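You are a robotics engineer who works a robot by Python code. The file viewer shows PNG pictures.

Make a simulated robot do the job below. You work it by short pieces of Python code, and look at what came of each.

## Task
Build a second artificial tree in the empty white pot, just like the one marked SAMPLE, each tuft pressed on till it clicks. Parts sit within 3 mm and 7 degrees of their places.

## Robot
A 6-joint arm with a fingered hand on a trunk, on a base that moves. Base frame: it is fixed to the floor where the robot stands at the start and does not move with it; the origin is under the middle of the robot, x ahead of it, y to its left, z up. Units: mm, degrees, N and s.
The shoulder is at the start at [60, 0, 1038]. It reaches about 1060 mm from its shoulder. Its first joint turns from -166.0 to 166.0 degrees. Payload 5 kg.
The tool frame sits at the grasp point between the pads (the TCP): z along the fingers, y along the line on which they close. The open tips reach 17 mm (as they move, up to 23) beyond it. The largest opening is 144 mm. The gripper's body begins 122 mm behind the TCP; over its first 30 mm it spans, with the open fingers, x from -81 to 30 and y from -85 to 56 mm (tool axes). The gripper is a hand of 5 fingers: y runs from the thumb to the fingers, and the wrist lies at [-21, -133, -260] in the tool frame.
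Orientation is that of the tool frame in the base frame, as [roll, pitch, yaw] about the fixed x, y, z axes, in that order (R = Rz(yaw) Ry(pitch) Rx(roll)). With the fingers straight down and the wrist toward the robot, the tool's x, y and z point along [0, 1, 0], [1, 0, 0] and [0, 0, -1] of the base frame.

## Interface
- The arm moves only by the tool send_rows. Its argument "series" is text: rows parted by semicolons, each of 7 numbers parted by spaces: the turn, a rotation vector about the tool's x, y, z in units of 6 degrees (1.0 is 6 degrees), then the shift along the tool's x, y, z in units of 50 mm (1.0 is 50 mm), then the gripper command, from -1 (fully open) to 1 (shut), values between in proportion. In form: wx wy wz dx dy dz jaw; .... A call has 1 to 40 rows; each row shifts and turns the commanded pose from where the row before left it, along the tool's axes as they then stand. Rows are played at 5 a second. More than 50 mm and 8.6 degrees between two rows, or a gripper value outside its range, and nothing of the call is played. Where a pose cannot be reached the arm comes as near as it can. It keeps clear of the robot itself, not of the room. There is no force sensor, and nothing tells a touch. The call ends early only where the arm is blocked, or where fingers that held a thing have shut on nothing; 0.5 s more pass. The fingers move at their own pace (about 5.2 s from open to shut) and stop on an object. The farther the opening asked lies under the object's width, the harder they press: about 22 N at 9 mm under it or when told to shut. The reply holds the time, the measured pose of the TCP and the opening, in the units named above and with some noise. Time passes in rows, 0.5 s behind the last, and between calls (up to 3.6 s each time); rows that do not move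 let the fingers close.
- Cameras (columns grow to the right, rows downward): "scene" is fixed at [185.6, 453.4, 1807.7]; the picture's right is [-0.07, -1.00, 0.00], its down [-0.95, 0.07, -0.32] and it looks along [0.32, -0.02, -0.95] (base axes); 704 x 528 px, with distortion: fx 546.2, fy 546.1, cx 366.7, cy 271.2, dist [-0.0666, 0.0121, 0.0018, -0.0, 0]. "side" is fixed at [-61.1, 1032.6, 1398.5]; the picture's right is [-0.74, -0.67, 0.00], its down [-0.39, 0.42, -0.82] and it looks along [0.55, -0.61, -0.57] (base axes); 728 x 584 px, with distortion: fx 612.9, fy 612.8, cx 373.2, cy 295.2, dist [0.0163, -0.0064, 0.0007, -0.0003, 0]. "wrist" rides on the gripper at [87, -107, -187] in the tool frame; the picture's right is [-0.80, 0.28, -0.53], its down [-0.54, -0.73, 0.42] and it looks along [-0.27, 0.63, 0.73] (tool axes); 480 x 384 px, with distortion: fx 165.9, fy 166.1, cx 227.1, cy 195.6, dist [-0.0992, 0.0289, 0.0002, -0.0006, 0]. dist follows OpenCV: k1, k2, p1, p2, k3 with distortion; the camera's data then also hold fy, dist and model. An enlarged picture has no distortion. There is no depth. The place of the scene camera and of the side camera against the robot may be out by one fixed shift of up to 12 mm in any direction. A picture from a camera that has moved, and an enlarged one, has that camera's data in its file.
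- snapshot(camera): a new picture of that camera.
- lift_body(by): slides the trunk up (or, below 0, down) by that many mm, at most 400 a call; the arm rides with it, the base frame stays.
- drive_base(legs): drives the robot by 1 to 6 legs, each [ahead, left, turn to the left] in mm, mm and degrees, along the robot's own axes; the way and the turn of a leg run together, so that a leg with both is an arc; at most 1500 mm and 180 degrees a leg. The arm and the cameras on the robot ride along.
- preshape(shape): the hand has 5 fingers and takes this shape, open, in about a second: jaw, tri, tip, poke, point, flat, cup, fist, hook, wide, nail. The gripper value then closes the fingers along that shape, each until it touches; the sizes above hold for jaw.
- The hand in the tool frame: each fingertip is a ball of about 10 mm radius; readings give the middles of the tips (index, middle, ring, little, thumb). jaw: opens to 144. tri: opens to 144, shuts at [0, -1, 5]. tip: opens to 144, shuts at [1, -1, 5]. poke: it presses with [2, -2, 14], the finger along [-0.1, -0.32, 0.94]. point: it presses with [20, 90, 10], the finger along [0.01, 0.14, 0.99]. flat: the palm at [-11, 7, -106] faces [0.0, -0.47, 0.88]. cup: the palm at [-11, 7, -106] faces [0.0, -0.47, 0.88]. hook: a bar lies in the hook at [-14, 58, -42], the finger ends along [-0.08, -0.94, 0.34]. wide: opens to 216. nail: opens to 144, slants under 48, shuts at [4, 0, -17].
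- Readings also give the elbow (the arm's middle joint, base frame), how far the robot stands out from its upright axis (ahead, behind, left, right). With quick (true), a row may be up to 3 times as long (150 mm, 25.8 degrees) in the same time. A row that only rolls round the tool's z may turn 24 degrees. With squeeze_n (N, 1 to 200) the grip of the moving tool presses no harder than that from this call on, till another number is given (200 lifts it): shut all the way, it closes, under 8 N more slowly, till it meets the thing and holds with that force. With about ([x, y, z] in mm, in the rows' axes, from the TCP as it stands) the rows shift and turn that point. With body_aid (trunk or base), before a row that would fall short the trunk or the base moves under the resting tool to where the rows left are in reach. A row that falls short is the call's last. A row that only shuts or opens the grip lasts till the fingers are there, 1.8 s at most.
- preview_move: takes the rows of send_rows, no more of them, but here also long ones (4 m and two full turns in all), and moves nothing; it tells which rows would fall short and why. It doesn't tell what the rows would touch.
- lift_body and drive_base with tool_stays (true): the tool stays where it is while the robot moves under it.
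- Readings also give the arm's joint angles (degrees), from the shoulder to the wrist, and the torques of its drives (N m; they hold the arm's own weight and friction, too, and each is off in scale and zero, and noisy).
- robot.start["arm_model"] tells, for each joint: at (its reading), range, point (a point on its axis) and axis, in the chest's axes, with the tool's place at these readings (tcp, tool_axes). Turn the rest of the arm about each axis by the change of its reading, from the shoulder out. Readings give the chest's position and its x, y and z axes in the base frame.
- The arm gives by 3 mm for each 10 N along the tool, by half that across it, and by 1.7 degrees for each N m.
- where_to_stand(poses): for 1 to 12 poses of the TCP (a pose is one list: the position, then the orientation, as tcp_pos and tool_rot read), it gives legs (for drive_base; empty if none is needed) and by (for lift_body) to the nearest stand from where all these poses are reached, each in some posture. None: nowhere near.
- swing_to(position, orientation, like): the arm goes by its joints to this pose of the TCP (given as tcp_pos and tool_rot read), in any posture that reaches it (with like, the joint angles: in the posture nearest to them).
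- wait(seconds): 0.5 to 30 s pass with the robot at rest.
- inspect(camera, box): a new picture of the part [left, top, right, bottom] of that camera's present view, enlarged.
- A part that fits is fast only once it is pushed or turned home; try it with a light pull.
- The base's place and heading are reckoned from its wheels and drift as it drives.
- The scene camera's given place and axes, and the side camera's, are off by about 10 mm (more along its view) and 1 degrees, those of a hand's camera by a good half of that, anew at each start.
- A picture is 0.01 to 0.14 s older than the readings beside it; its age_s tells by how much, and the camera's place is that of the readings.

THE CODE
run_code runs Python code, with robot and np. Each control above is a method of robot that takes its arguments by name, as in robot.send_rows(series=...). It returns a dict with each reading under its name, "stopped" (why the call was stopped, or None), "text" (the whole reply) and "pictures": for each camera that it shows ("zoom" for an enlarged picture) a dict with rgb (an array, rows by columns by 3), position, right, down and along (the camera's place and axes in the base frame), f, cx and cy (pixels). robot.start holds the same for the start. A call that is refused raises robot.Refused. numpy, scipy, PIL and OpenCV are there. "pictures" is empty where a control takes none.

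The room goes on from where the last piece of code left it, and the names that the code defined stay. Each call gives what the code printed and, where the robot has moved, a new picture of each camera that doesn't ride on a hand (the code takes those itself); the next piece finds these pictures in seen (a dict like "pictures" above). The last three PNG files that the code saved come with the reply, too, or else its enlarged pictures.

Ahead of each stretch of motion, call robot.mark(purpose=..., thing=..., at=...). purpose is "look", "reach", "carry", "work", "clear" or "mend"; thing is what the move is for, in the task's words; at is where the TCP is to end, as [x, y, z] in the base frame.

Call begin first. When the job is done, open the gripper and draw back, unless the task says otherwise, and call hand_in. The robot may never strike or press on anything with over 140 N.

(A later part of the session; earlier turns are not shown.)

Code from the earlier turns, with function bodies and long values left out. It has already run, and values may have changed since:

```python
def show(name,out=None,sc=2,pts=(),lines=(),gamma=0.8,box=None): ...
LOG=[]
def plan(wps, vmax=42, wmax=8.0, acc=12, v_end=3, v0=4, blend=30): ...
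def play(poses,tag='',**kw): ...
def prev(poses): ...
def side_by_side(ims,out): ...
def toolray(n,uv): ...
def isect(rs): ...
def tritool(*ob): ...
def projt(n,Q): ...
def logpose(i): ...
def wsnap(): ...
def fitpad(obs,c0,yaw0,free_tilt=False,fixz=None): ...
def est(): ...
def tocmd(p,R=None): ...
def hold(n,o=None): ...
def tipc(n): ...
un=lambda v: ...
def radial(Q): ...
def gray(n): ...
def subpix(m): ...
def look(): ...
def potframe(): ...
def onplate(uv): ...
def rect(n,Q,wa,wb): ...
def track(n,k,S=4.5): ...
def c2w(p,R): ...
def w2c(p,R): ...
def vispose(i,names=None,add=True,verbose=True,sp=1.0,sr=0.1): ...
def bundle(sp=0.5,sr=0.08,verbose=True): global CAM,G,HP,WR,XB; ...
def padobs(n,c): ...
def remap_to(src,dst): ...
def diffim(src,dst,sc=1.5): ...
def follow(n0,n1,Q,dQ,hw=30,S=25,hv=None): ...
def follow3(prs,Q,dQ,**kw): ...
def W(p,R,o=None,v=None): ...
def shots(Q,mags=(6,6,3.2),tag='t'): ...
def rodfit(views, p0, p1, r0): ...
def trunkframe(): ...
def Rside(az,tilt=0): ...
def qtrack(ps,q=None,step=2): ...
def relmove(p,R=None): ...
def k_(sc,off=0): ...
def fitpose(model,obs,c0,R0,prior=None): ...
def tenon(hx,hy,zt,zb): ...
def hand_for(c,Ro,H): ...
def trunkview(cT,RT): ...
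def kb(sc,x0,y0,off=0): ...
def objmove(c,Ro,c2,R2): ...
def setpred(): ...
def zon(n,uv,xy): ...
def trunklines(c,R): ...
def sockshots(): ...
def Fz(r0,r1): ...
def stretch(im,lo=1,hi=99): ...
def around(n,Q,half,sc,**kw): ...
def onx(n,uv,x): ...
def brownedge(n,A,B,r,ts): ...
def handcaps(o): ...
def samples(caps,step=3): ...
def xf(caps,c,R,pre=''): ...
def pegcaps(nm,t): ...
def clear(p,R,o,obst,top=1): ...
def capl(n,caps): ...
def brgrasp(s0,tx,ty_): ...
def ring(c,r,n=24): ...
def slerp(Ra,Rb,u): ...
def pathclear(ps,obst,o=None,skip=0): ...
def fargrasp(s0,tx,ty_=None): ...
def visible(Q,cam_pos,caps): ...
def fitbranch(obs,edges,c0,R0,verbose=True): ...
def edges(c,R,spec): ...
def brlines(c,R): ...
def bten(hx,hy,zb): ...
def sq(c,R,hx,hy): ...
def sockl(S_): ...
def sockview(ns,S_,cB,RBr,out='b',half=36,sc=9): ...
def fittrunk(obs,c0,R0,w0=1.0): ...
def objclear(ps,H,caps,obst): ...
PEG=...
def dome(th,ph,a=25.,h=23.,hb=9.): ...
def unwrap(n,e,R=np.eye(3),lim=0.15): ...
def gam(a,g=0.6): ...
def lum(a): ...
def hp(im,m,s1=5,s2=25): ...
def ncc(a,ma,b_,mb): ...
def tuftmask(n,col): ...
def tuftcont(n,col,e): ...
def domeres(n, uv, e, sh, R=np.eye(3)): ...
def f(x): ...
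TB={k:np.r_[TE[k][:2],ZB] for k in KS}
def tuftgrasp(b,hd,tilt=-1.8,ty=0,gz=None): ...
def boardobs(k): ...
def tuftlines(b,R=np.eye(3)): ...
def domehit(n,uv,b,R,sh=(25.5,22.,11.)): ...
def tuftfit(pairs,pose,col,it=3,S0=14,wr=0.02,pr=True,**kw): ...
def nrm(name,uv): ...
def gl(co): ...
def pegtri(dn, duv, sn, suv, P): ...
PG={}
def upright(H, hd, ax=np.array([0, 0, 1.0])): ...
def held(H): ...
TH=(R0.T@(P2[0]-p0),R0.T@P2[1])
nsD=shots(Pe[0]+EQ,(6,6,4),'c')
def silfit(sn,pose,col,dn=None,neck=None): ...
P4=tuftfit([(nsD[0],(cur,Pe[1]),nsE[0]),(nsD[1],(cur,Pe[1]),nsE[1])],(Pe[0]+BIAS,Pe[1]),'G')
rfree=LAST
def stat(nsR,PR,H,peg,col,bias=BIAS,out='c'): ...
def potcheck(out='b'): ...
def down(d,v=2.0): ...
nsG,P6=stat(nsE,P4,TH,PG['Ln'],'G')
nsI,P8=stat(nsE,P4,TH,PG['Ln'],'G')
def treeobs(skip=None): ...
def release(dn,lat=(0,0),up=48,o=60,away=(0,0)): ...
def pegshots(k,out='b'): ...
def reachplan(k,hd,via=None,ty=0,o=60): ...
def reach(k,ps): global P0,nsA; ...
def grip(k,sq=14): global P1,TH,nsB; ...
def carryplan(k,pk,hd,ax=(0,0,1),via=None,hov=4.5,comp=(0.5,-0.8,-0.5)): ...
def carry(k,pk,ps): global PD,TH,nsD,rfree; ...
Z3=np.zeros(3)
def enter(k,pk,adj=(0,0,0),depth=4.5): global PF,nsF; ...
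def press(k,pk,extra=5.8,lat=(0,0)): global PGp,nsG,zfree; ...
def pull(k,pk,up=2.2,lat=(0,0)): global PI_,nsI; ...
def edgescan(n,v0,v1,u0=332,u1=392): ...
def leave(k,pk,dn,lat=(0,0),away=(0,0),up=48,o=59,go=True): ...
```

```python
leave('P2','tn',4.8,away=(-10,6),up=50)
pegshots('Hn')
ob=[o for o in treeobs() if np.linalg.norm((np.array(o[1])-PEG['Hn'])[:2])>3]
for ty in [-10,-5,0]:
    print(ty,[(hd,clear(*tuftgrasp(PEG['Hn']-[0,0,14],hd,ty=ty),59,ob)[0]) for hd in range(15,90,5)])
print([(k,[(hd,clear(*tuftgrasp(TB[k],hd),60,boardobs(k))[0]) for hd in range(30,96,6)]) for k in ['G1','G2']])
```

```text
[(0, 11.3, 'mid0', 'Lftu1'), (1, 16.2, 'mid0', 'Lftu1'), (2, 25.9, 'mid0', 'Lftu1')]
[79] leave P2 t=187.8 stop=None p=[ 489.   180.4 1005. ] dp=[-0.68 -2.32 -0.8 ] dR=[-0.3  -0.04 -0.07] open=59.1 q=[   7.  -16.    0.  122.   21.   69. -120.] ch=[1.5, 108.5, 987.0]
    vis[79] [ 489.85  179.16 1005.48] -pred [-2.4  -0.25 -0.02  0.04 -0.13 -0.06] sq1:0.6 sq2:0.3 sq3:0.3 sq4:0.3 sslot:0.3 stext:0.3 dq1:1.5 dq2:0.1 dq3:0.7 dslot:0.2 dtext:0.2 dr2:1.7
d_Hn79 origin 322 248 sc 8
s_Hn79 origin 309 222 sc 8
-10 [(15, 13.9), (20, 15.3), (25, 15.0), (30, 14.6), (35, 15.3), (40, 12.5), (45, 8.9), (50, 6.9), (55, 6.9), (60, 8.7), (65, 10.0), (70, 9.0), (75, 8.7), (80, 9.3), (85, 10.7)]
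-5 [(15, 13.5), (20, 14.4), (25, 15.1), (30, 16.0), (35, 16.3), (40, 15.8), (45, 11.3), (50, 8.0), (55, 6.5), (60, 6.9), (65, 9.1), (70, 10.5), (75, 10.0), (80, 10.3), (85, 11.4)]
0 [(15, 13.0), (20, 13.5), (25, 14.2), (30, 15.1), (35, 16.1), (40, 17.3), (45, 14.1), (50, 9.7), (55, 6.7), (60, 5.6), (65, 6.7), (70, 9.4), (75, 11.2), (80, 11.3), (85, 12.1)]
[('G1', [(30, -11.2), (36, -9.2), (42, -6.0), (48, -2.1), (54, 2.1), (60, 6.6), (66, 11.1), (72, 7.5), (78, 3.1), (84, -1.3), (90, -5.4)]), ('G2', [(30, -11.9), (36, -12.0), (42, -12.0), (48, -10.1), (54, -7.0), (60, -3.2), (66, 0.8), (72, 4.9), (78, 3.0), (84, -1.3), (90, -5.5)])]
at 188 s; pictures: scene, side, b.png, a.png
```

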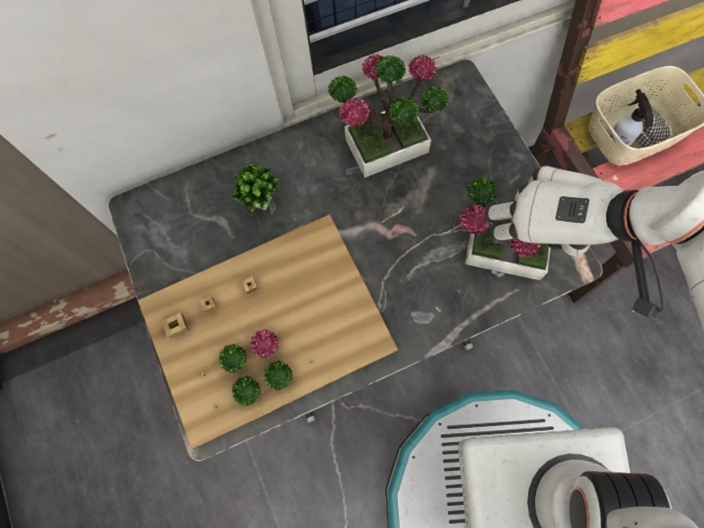

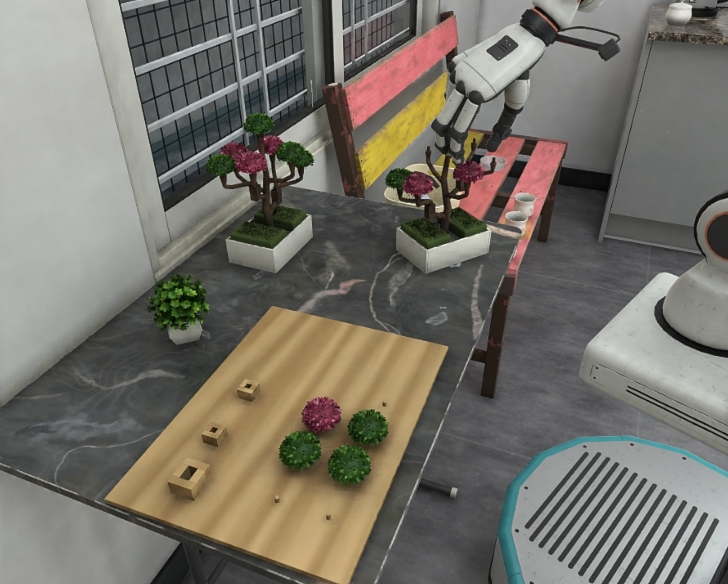

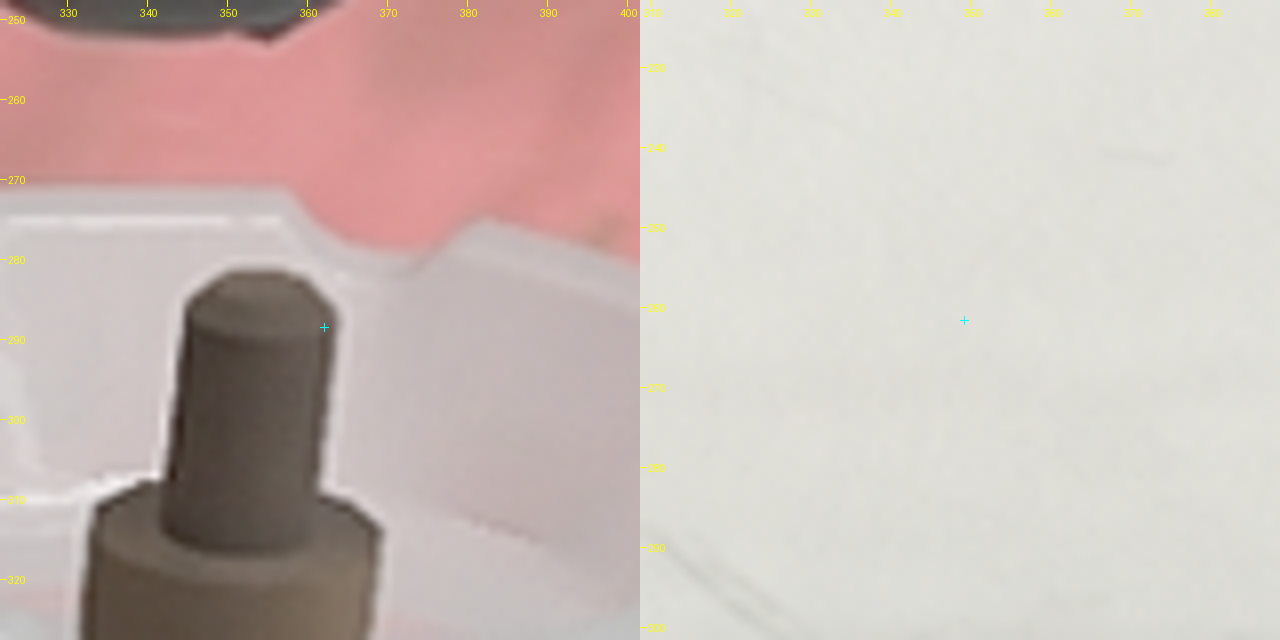

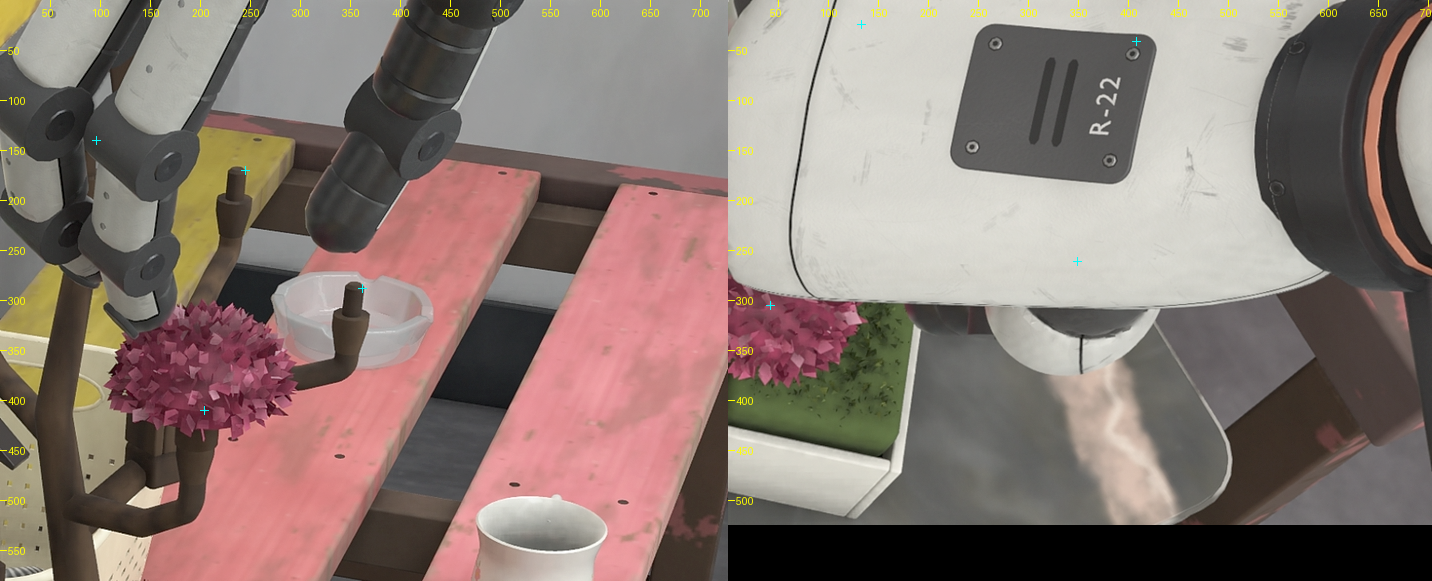

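```python
def reachplan(k,hd,via=None,ty=0,o=60,comp=(2.0,0.1,-0.2)):
    p0,R0=logpose(len(LOG)-1); p,R=tuftgrasp(TB[k]+comp,hd,ty=ty)
    wps=[W(v,slerp(R0,R,0.15*(j+1)),o) for j,v in enumerate(via or [])]
    d=(p0-p)*[1,1,0]; d/=np.linalg.norm(d)
    wps+=[W(p+d*25+[0,0,95],R,o),W(p+[0,0,48],R,o),W(p,R,o)]
    ps=plan(wps,blend=30,v0=10); prev(ps); ob=treeobs()+boardobs(k); pathclear(ps,ob)
    return ps,min(clear(*c2w(a,b_),c_,ob)[0] for a,b_,c_ in ps)
p0,_=logpose(len(LOG)-1)
ps,mc=reachplan('G1',66,via=[p0+[-30,60,8]],o=59)
if mc>8:
    reach('G1',ps); pegshots('Hn')
```

```text
18 every row is in reach
fingertips at the last pose, as now bent (base frame): [[365.0, 751.0, 787.0], [387.0, 742.0, 788.0], [388.0, 684.0, 870.0], [400.0, 676.0, 879.0], [343.0, 673.0, 786.0]]
[(0, 26.9, 'th0', 'tntu1'), (1, 34.8, 'th0', 'tntu0'), (15, 19.1, 'th0', 'P3tu3'), (16, 10.8, 'th0', 'P3tu3'), (17, 10.2, 'th0', 'P3tu3')]
[80] at G1 t=191.9 stop=None p=[358.6 711.3 794.1] dp=[-1.48 -2.38  1.95] dR=[-0.29 -0.06 -0.2 ] open=59.1 q=[-61.  26.   0. 104.  12.  13. -23.] ch=[2.0, 110.7, 987.8]
    vis[80] [359.67 710.62 793.23] -pred [-3.17  0.51  2.14  0.   -0.08 -0.06] sq1:1.8 sq2:0.7 sq3:0.6 sq4:0.8 sslot:0.4 stext:0.3 dq1:2.6 dq2:0.3 dq3:0.8 dslot:0.8 dtext:0.6 dx1:1.6 dr2:2.8
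tuft in tool [-1.31  0.15  6.74]
moved px 343 [0.05 0.03]
d_Hn80 origin 322 248 sc 8
s_Hn80 origin 309 222 sc 8
at 192 s; pictures: scene, side, c.png, b.png, a.png
```

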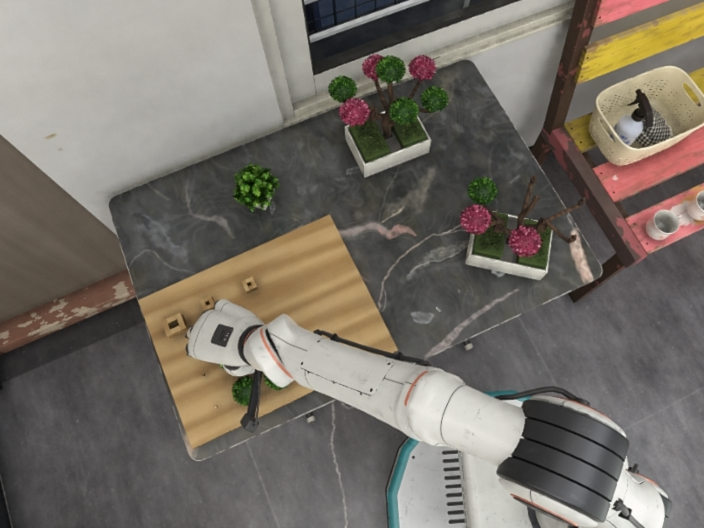

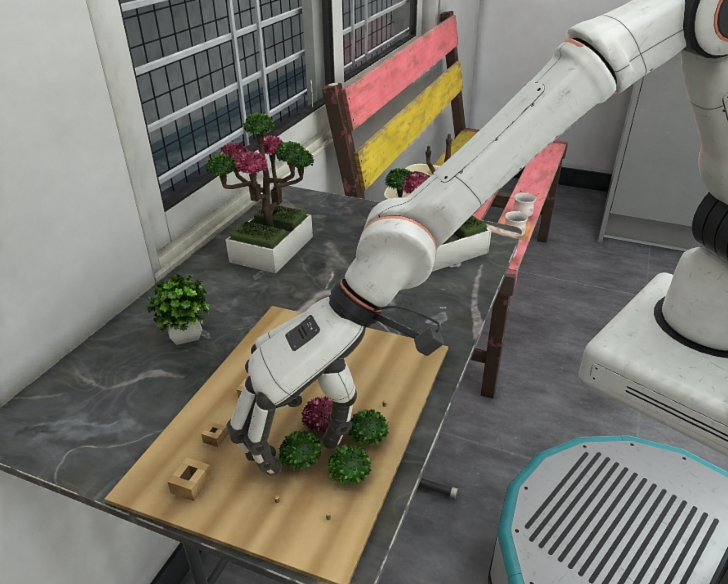

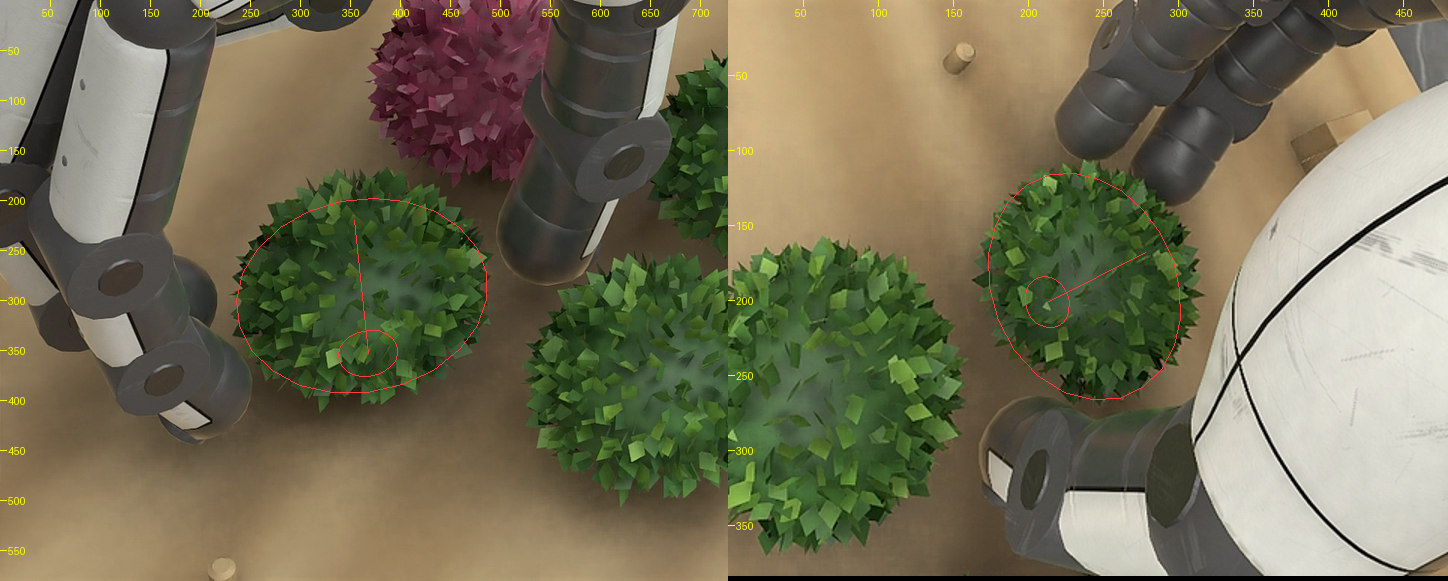

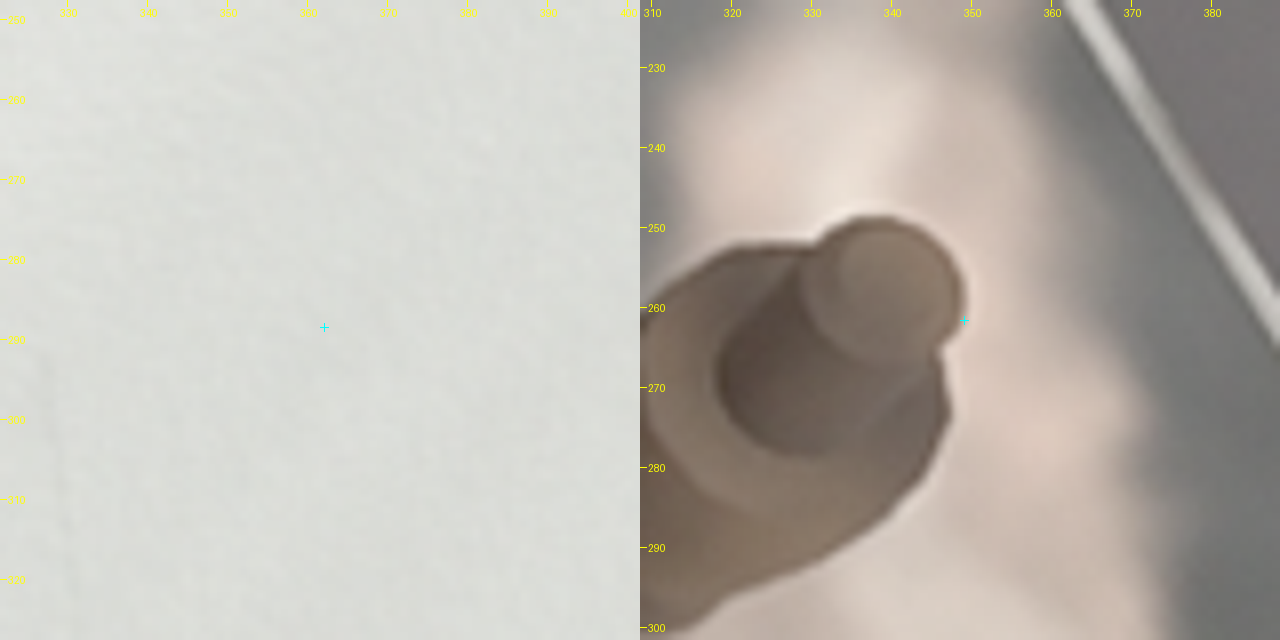

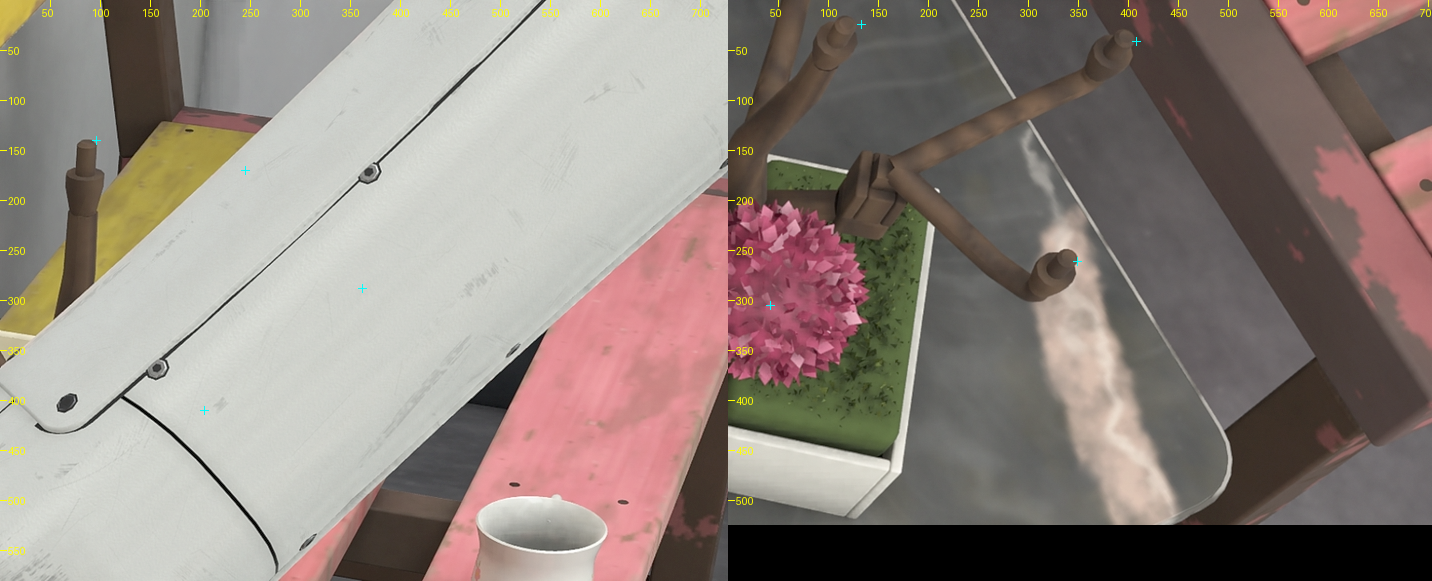

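```python
PG['Hn']=pegtri('d_Hn79',(354.5,281.0),'s_Hn80',(339.0,257.7),PEG['Hn'])
grip('G1')
ps=carryplan('G1','Hn',37,(0,0,1),via=[[-50,135,52],[-14,12,52],[0,0,18]],comp=(1.2,0.3,-0.3))
```

```text
peg [505.47  83.71 956.71] err 0.03 d [0.86 3.38 2.48]
[81] grip G1 t=193.6 stop=None p=[359.7 710.6 790.6] dp=[-1.54 -2.47  0.39] dR=[-0.29 -0.06 -0.2 ] open=46.1 q=[-61.  27.   0. 104.  13.  13. -24.] ch=[2.0, 110.7, 987.7]
    vis[81] [360.86 709.96 791.01] -pred [-3.14  0.46  1.87  0.   -0.11 -0.1 ] sq1:1.6 sq2:0.6 sq3:0.4 sq4:0.5 sslot:0.2 stext:0.1 dq1:2.5 dq2:0.4 dq3:0.8 dslot:0.7 dtext:0.7 dx1:1.9 dr1:9.2 dr2:2.4
tuftfit n [353, 124] med 0.11 d foot [ 0.17 -0.27  0.31] d eq [ 0.17 -0.41  0.31] rot [ 0.4  -0.01  1.11]
TH [-0.19 -0.44 23.2 ]
24 every row is in reach
fingertips at the last pose, as now bent (base frame): [[522.0, 114.0, 981.0], [537.0, 95.0, 981.0], [514.0, 49.0, 1074.0], [524.0, 36.0, 1082.0], [475.0, 63.0, 980.0]]
[(0, 9.4, 'th0', 'P3tu3'), (1, 10.3, 'th0', 'P3tu3'), (2, 15.2, 'th0', 'P3tu3'), (3, 31.0, 'th0', 'P3tu3'), (21, 29.3, 'idx1', 'toppeg'), (22, 22.2, 'idx1', 'topcol'), (23, 19.9, 'idx1', 'topcol')]
[(0, 15.3, 'tu2', 'P3tu3'), (1, 16.2, 'tu2', 'P3tu3'), (2, 20.4, 'tu2', 'P3tu3'), (3, 34.1, 'tu2', 'P3tu3'), (4, 47.8, 'tu2', 'P3tu3'), (5, 49.9, 'neck', 'P3tu3'), (17, 56.6, 'tu0', 'tntu3'), (18, 45.5, 'neck', 'tntu0'), (19, 48.0, 'neck', 'tntu1'), (20, 57.9, 'neck', 'Hnearpeg'), (21, 32.2, 'neck', 'Hnearpeg'), (22, 13.7, 'neck', 'Hnearpeg'), (23, 5.5, 'neck', 'Hnearpeg')]
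at 194 s; pictures: scene, side, a.png
```

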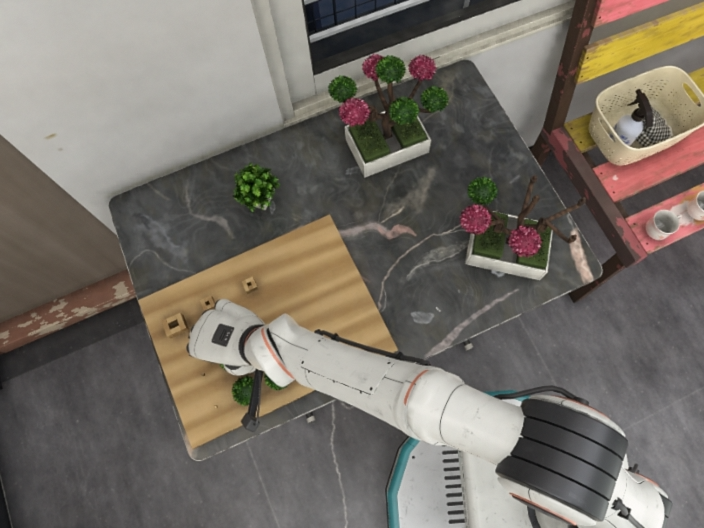

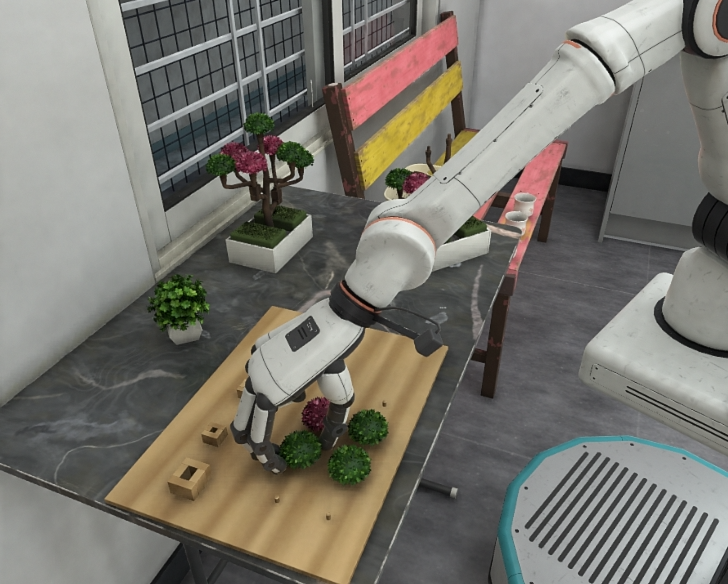

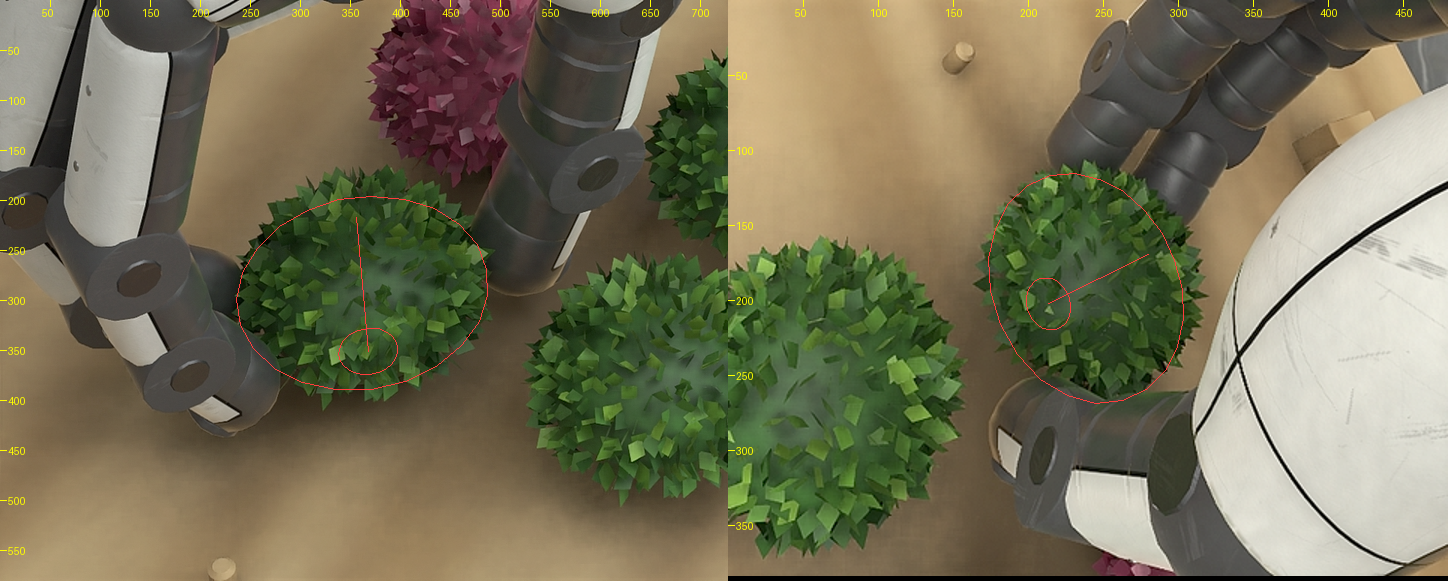

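```python
carry('G1','Hn',ps)
REFG=(['d_c59','s_c59'],P4)
Px=tuftfit([(REFG[0][0],REFG[1],nsD[0]),(REFG[0][1],REFG[1],nsD[1])],PD,'G'); print(Px[0]-PG['Hn'])
```

```text
[82] G1 over peg t=198.9 stop=None p=[501.3  83.3 986.8] dp=[-2.49 -4.19  2.52] dR=[ 0.02 -0.26  0.  ] open=46.8 q=[ 20. -12.   0. 122.  23.  64. -94.] ch=[0.4, 109.2, 986.9]
    vis[82] [504.    83.25 985.91] -pred [-2.37 -0.9   1.8   0.04 -0.13 -0.04] sq1:0.4 sq2:0.6 sq3:0.3 sq4:0.8 sslot:0.2 stext:0.5 dx1:0.4 dr2:0.2
tuftfit n [122] med 0.11 d foot [-0.2   0.98  0.01] d eq [-0.01  0.81  0.01] rot [ 0.52  0.57 -1.29]
foot-peg [-1.32  0.4   6.01] axis [ 0.01 -0.01  1.  ]
neck pred 353.8355761856902 357.6213185898964 peg pred [348.79 366.9 ]
d_c82 origin 304 322 sc 7
d_c82 origin 304 322 sc 7
tuftfit n [118, 196] med 0.21 d foot [ 0.27 -0.19  0.16] d eq [ 0.28 -0.12  0.16] rot [-0.18  0.04 -0.19]
[-1.05  0.21  6.18]
at 199 s; pictures: scene, side, a.png, c.png
```

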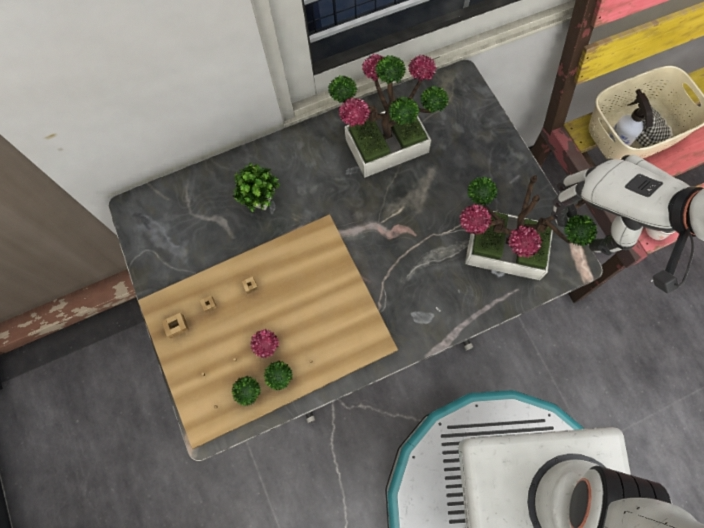

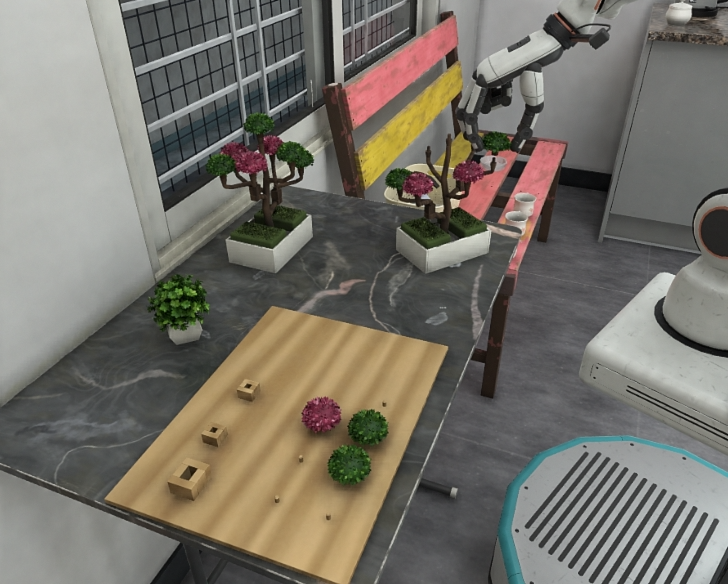

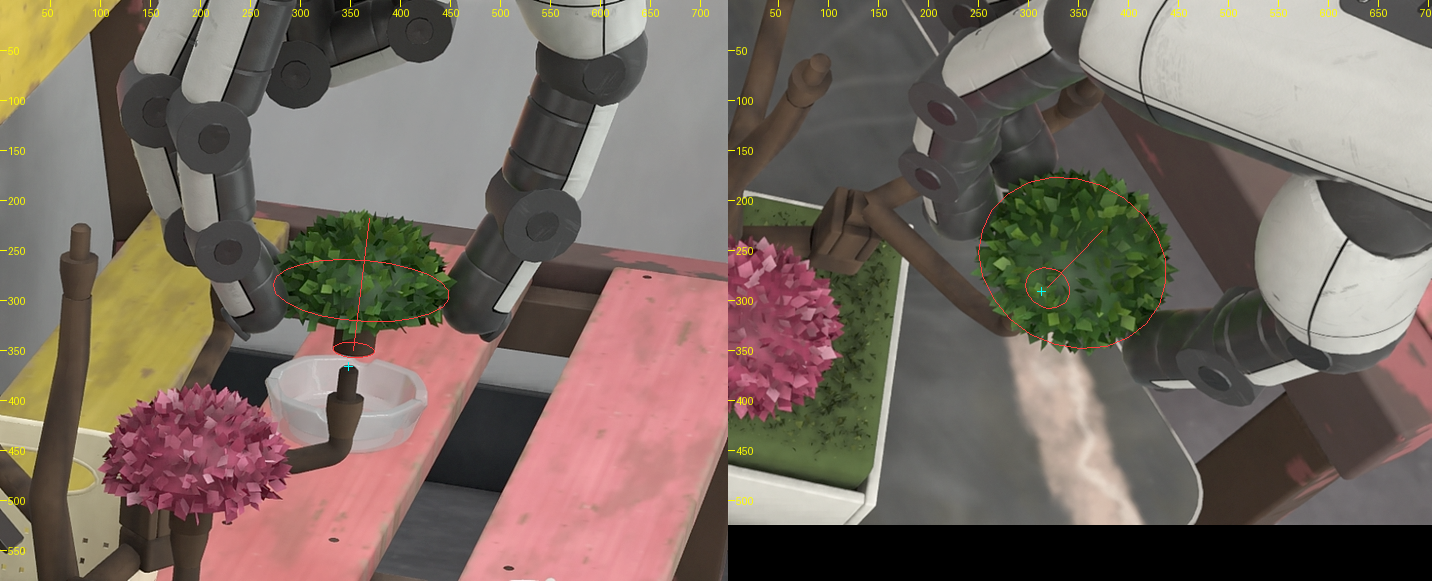

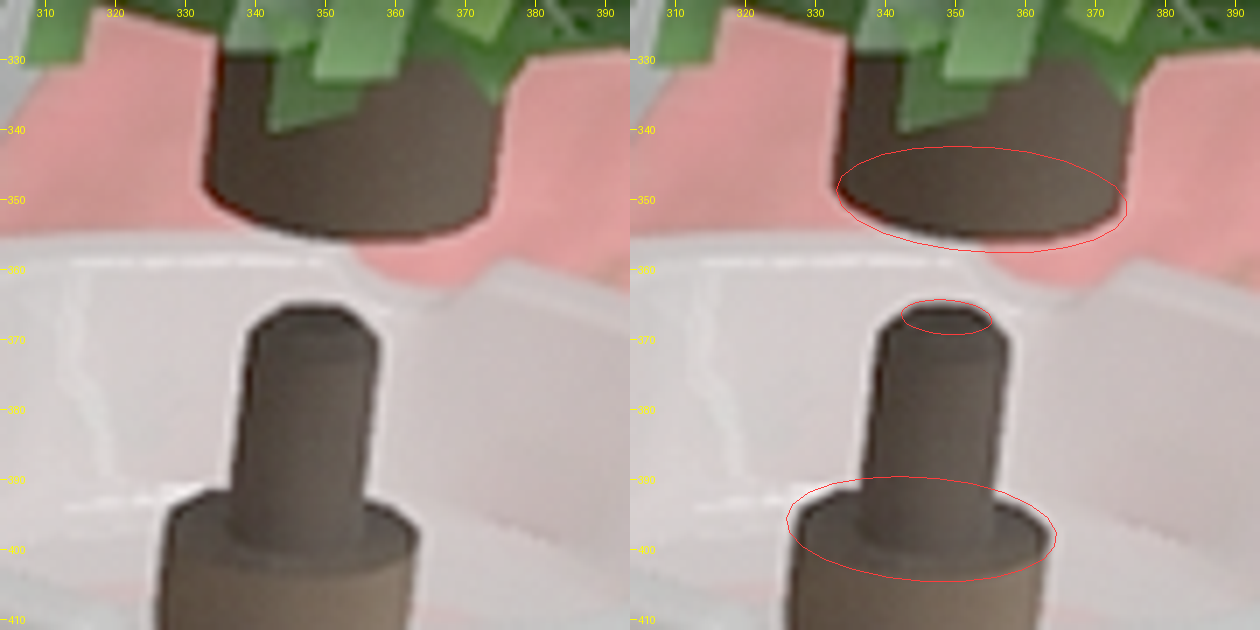

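```python
enter('G1','Hn',(0.5,-0.15,0.2))
```

```text
[83] G1 enter t=200.1 stop=None p=[502.6  84.8 976.8] dp=[-1.96 -2.49  3.23] dR=[-0.06 -0.32  0.  ] open=47.4 q=[ 20. -12.   0. 122.  24.  62. -94.] ch=[0.3, 109.1, 986.9]
    vis[83] [504.82  83.64 976.53] -pred [-2.33 -0.3   3.13  0.03 -0.14 -0.08] sq1:0.5 sq2:0.8 sq3:0.1 sq4:1.0 sslot:0.2 stext:0.4 dx1:0.8 dr2:0.1
F [-0.47 -1.52  2.29]
hand says [-0.49  0.78 -3.36]
tuftfit n [115, 193] med 0.09 d foot [ 0.12 -0.7   0.47] d eq [ 0.13 -0.5   0.47] rot [-0.6   0.03  0.14]
tuft foot [-0.37  0.08 -2.9 ] axis [0.01 0.   1.  ]
d_c83 origin 310 306 sc 6
at 200 s; pictures: scene, side, c.png
```

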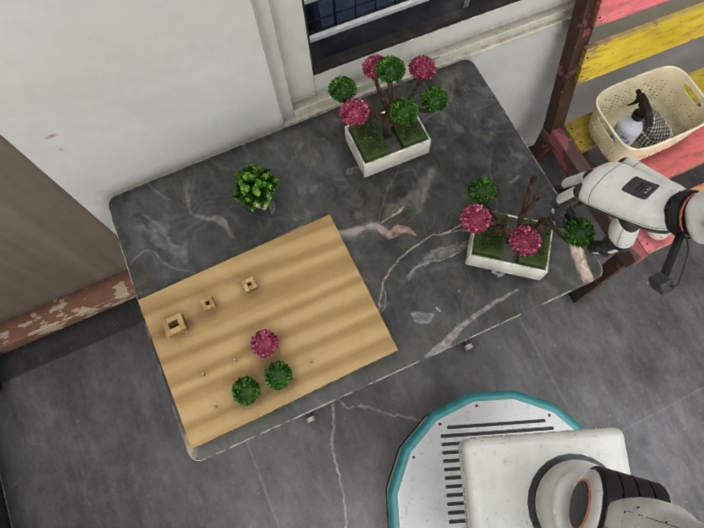

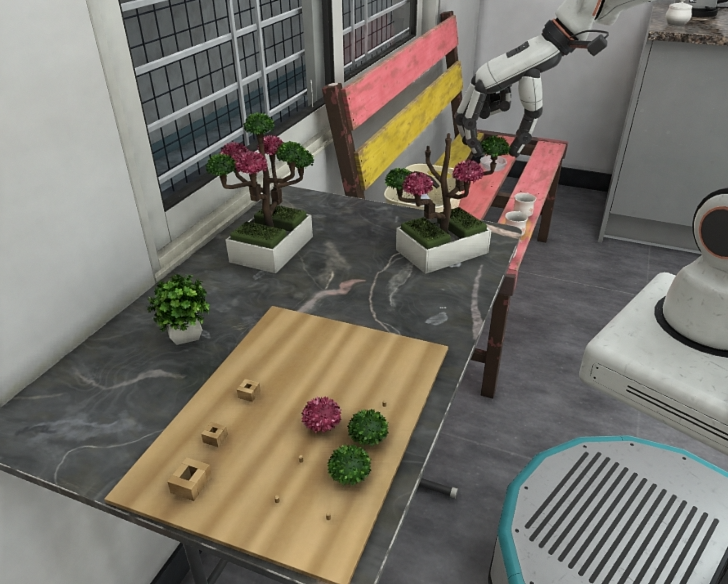

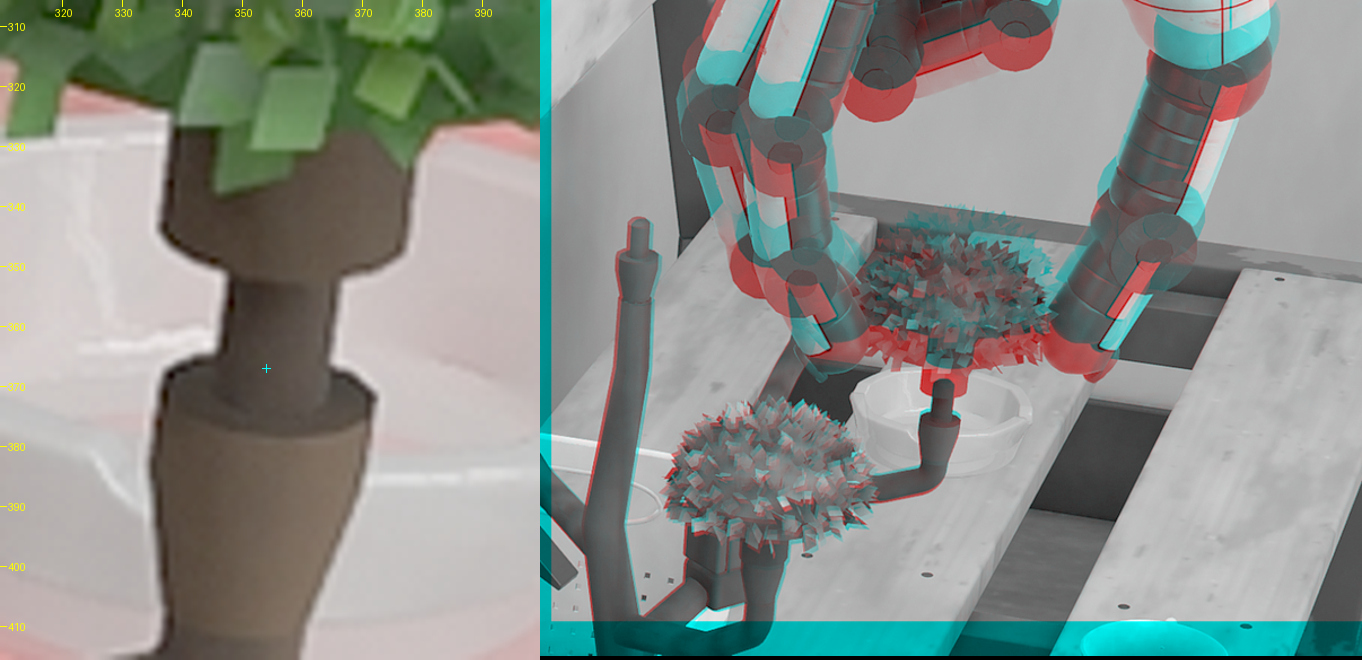

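```python
ps=down([-0.4,-1.6,0],2.0); ps.append((ps[-1][0]+[0,-0.2,-1.5],ps[-1][1],ps[-1][2]))
r=play(ps,'G1 yield',squeeze_n=14); look(); print('F',Fz(rfree,r))
nsF,PF=stat(nsD,PD,TH,PG['Hn'],'G',bias=Z3)
```

```text
[84] G1 yield t=200.9 stop=None p=[501.8  82.9 972.2] dp=[-2.36 -2.59  0.13] dR=[ 0.08 -0.34  0.  ] open=45.1 q=[ 20. -12.   0. 123.  24.  62. -95.] ch=[0.6, 109.2, 986.8]
    vis[84] [504.56  81.86 973.05] -pred [-2.2  -0.29  1.15  0.04 -0.15 -0.07] sq1:0.4 sq2:0.7 sq3:0.2 sq4:0.9 sslot:0.3 stext:0.4 dx1:0.6 dr2:0.3
F [ 1.04  0.16 -0.81]
hand says [-0.75 -1.   -6.85]
tuftfit n [113, 195] med 0.17 d foot [ 0.58 -1.04 -0.37] d eq [ 0.44 -0.84 -0.37] rot [-0.57 -0.4   1.18]
tuft foot [-0.17 -2.03 -7.22] axis [0. 0. 1.]
d_c84 origin 307 297 sc 6
at 201 s; pictures: scene, side, c.png
```

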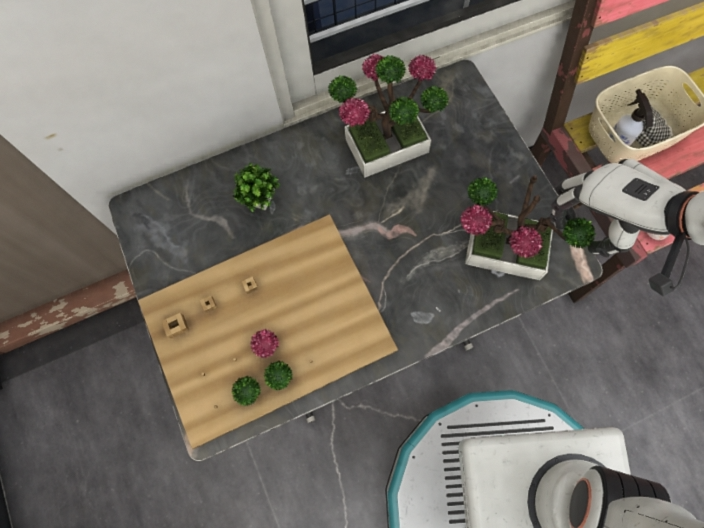

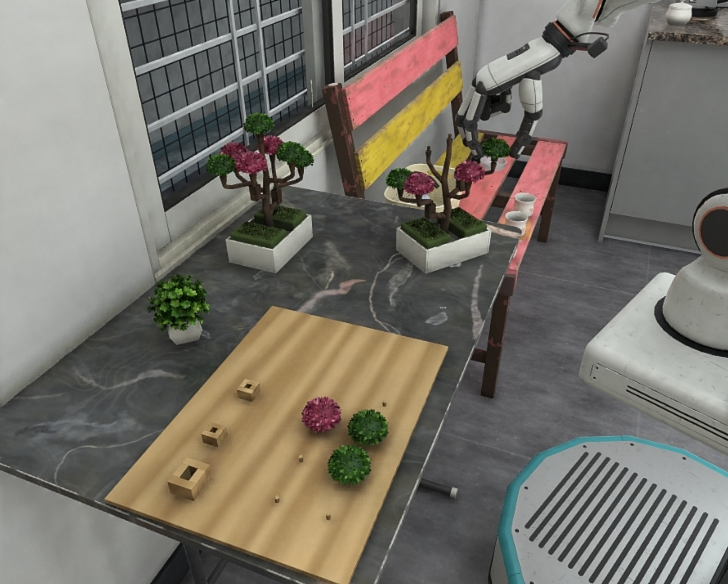

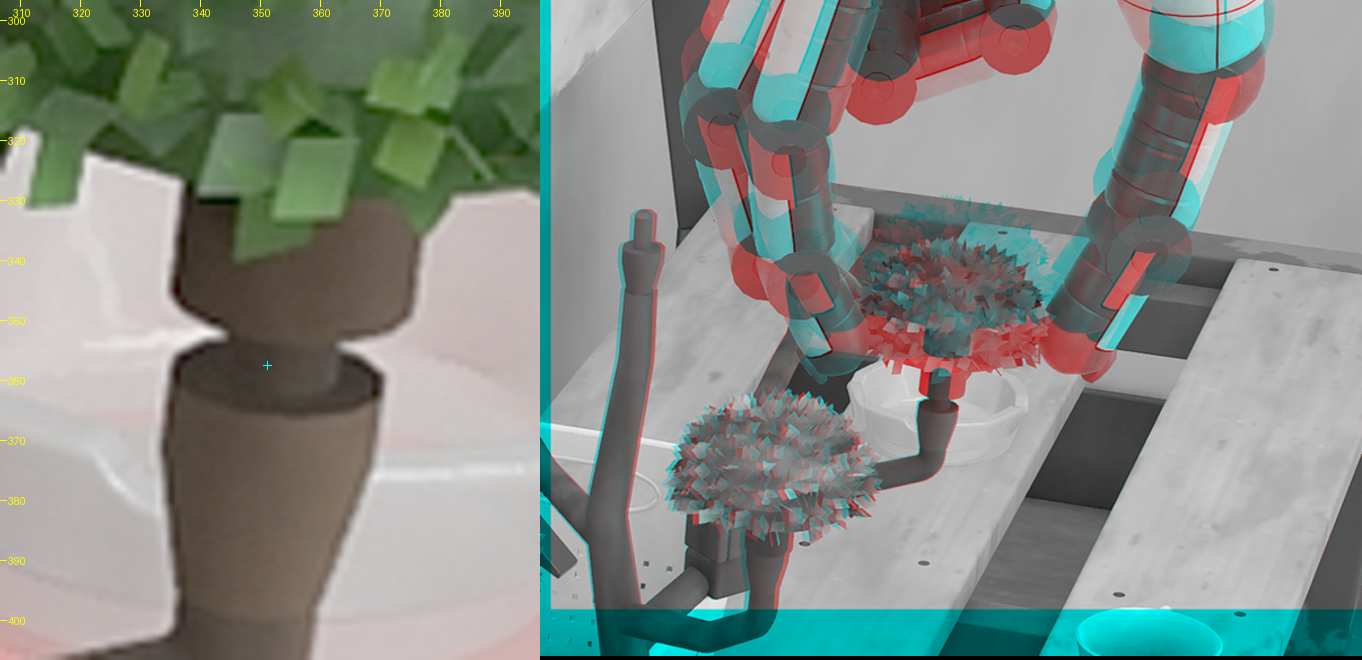

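```python
press('G1','Hn',extra=7.0,lat=(-0.3,-0.7))
```

```text
[85] G1 press t=202.4 stop=None p=[503.4  78.4 965.4] dp=[-0.45 -6.41  3.11] dR=[-0.08 -0.46  0.01] open=45.1 q=[ 21. -11.   0. 124.  25.  61. -96.] ch=[0.1, 109.1, 986.9]
    vis[85] [503.93  79.77 965.81] -pred [-2.52 -1.67  3.69  0.08 -0.17 -0.07] sq1:0.4 sq2:1.0 sq3:0.1 sq4:1.1 sslot:0.2 stext:0.4 dx1:0.9 dr2:0.5
F [-0.02 -1.22  5.11]
hand says [ -1.37  -3.07 -14.08]
tuftfit n [115, 190] med 0.19 d foot [ 1.12 -1.36  0.18] d eq [ 0.7  -1.23  0.18] rot [-0.37 -1.26  1.51]
tuft foot [ -0.25  -4.42 -13.9 ] axis [-0.01 -0.    1.  ]
d_c85 origin 307 276 sc 6
at 202 s; pictures: scene, side, c.png, b.png
```

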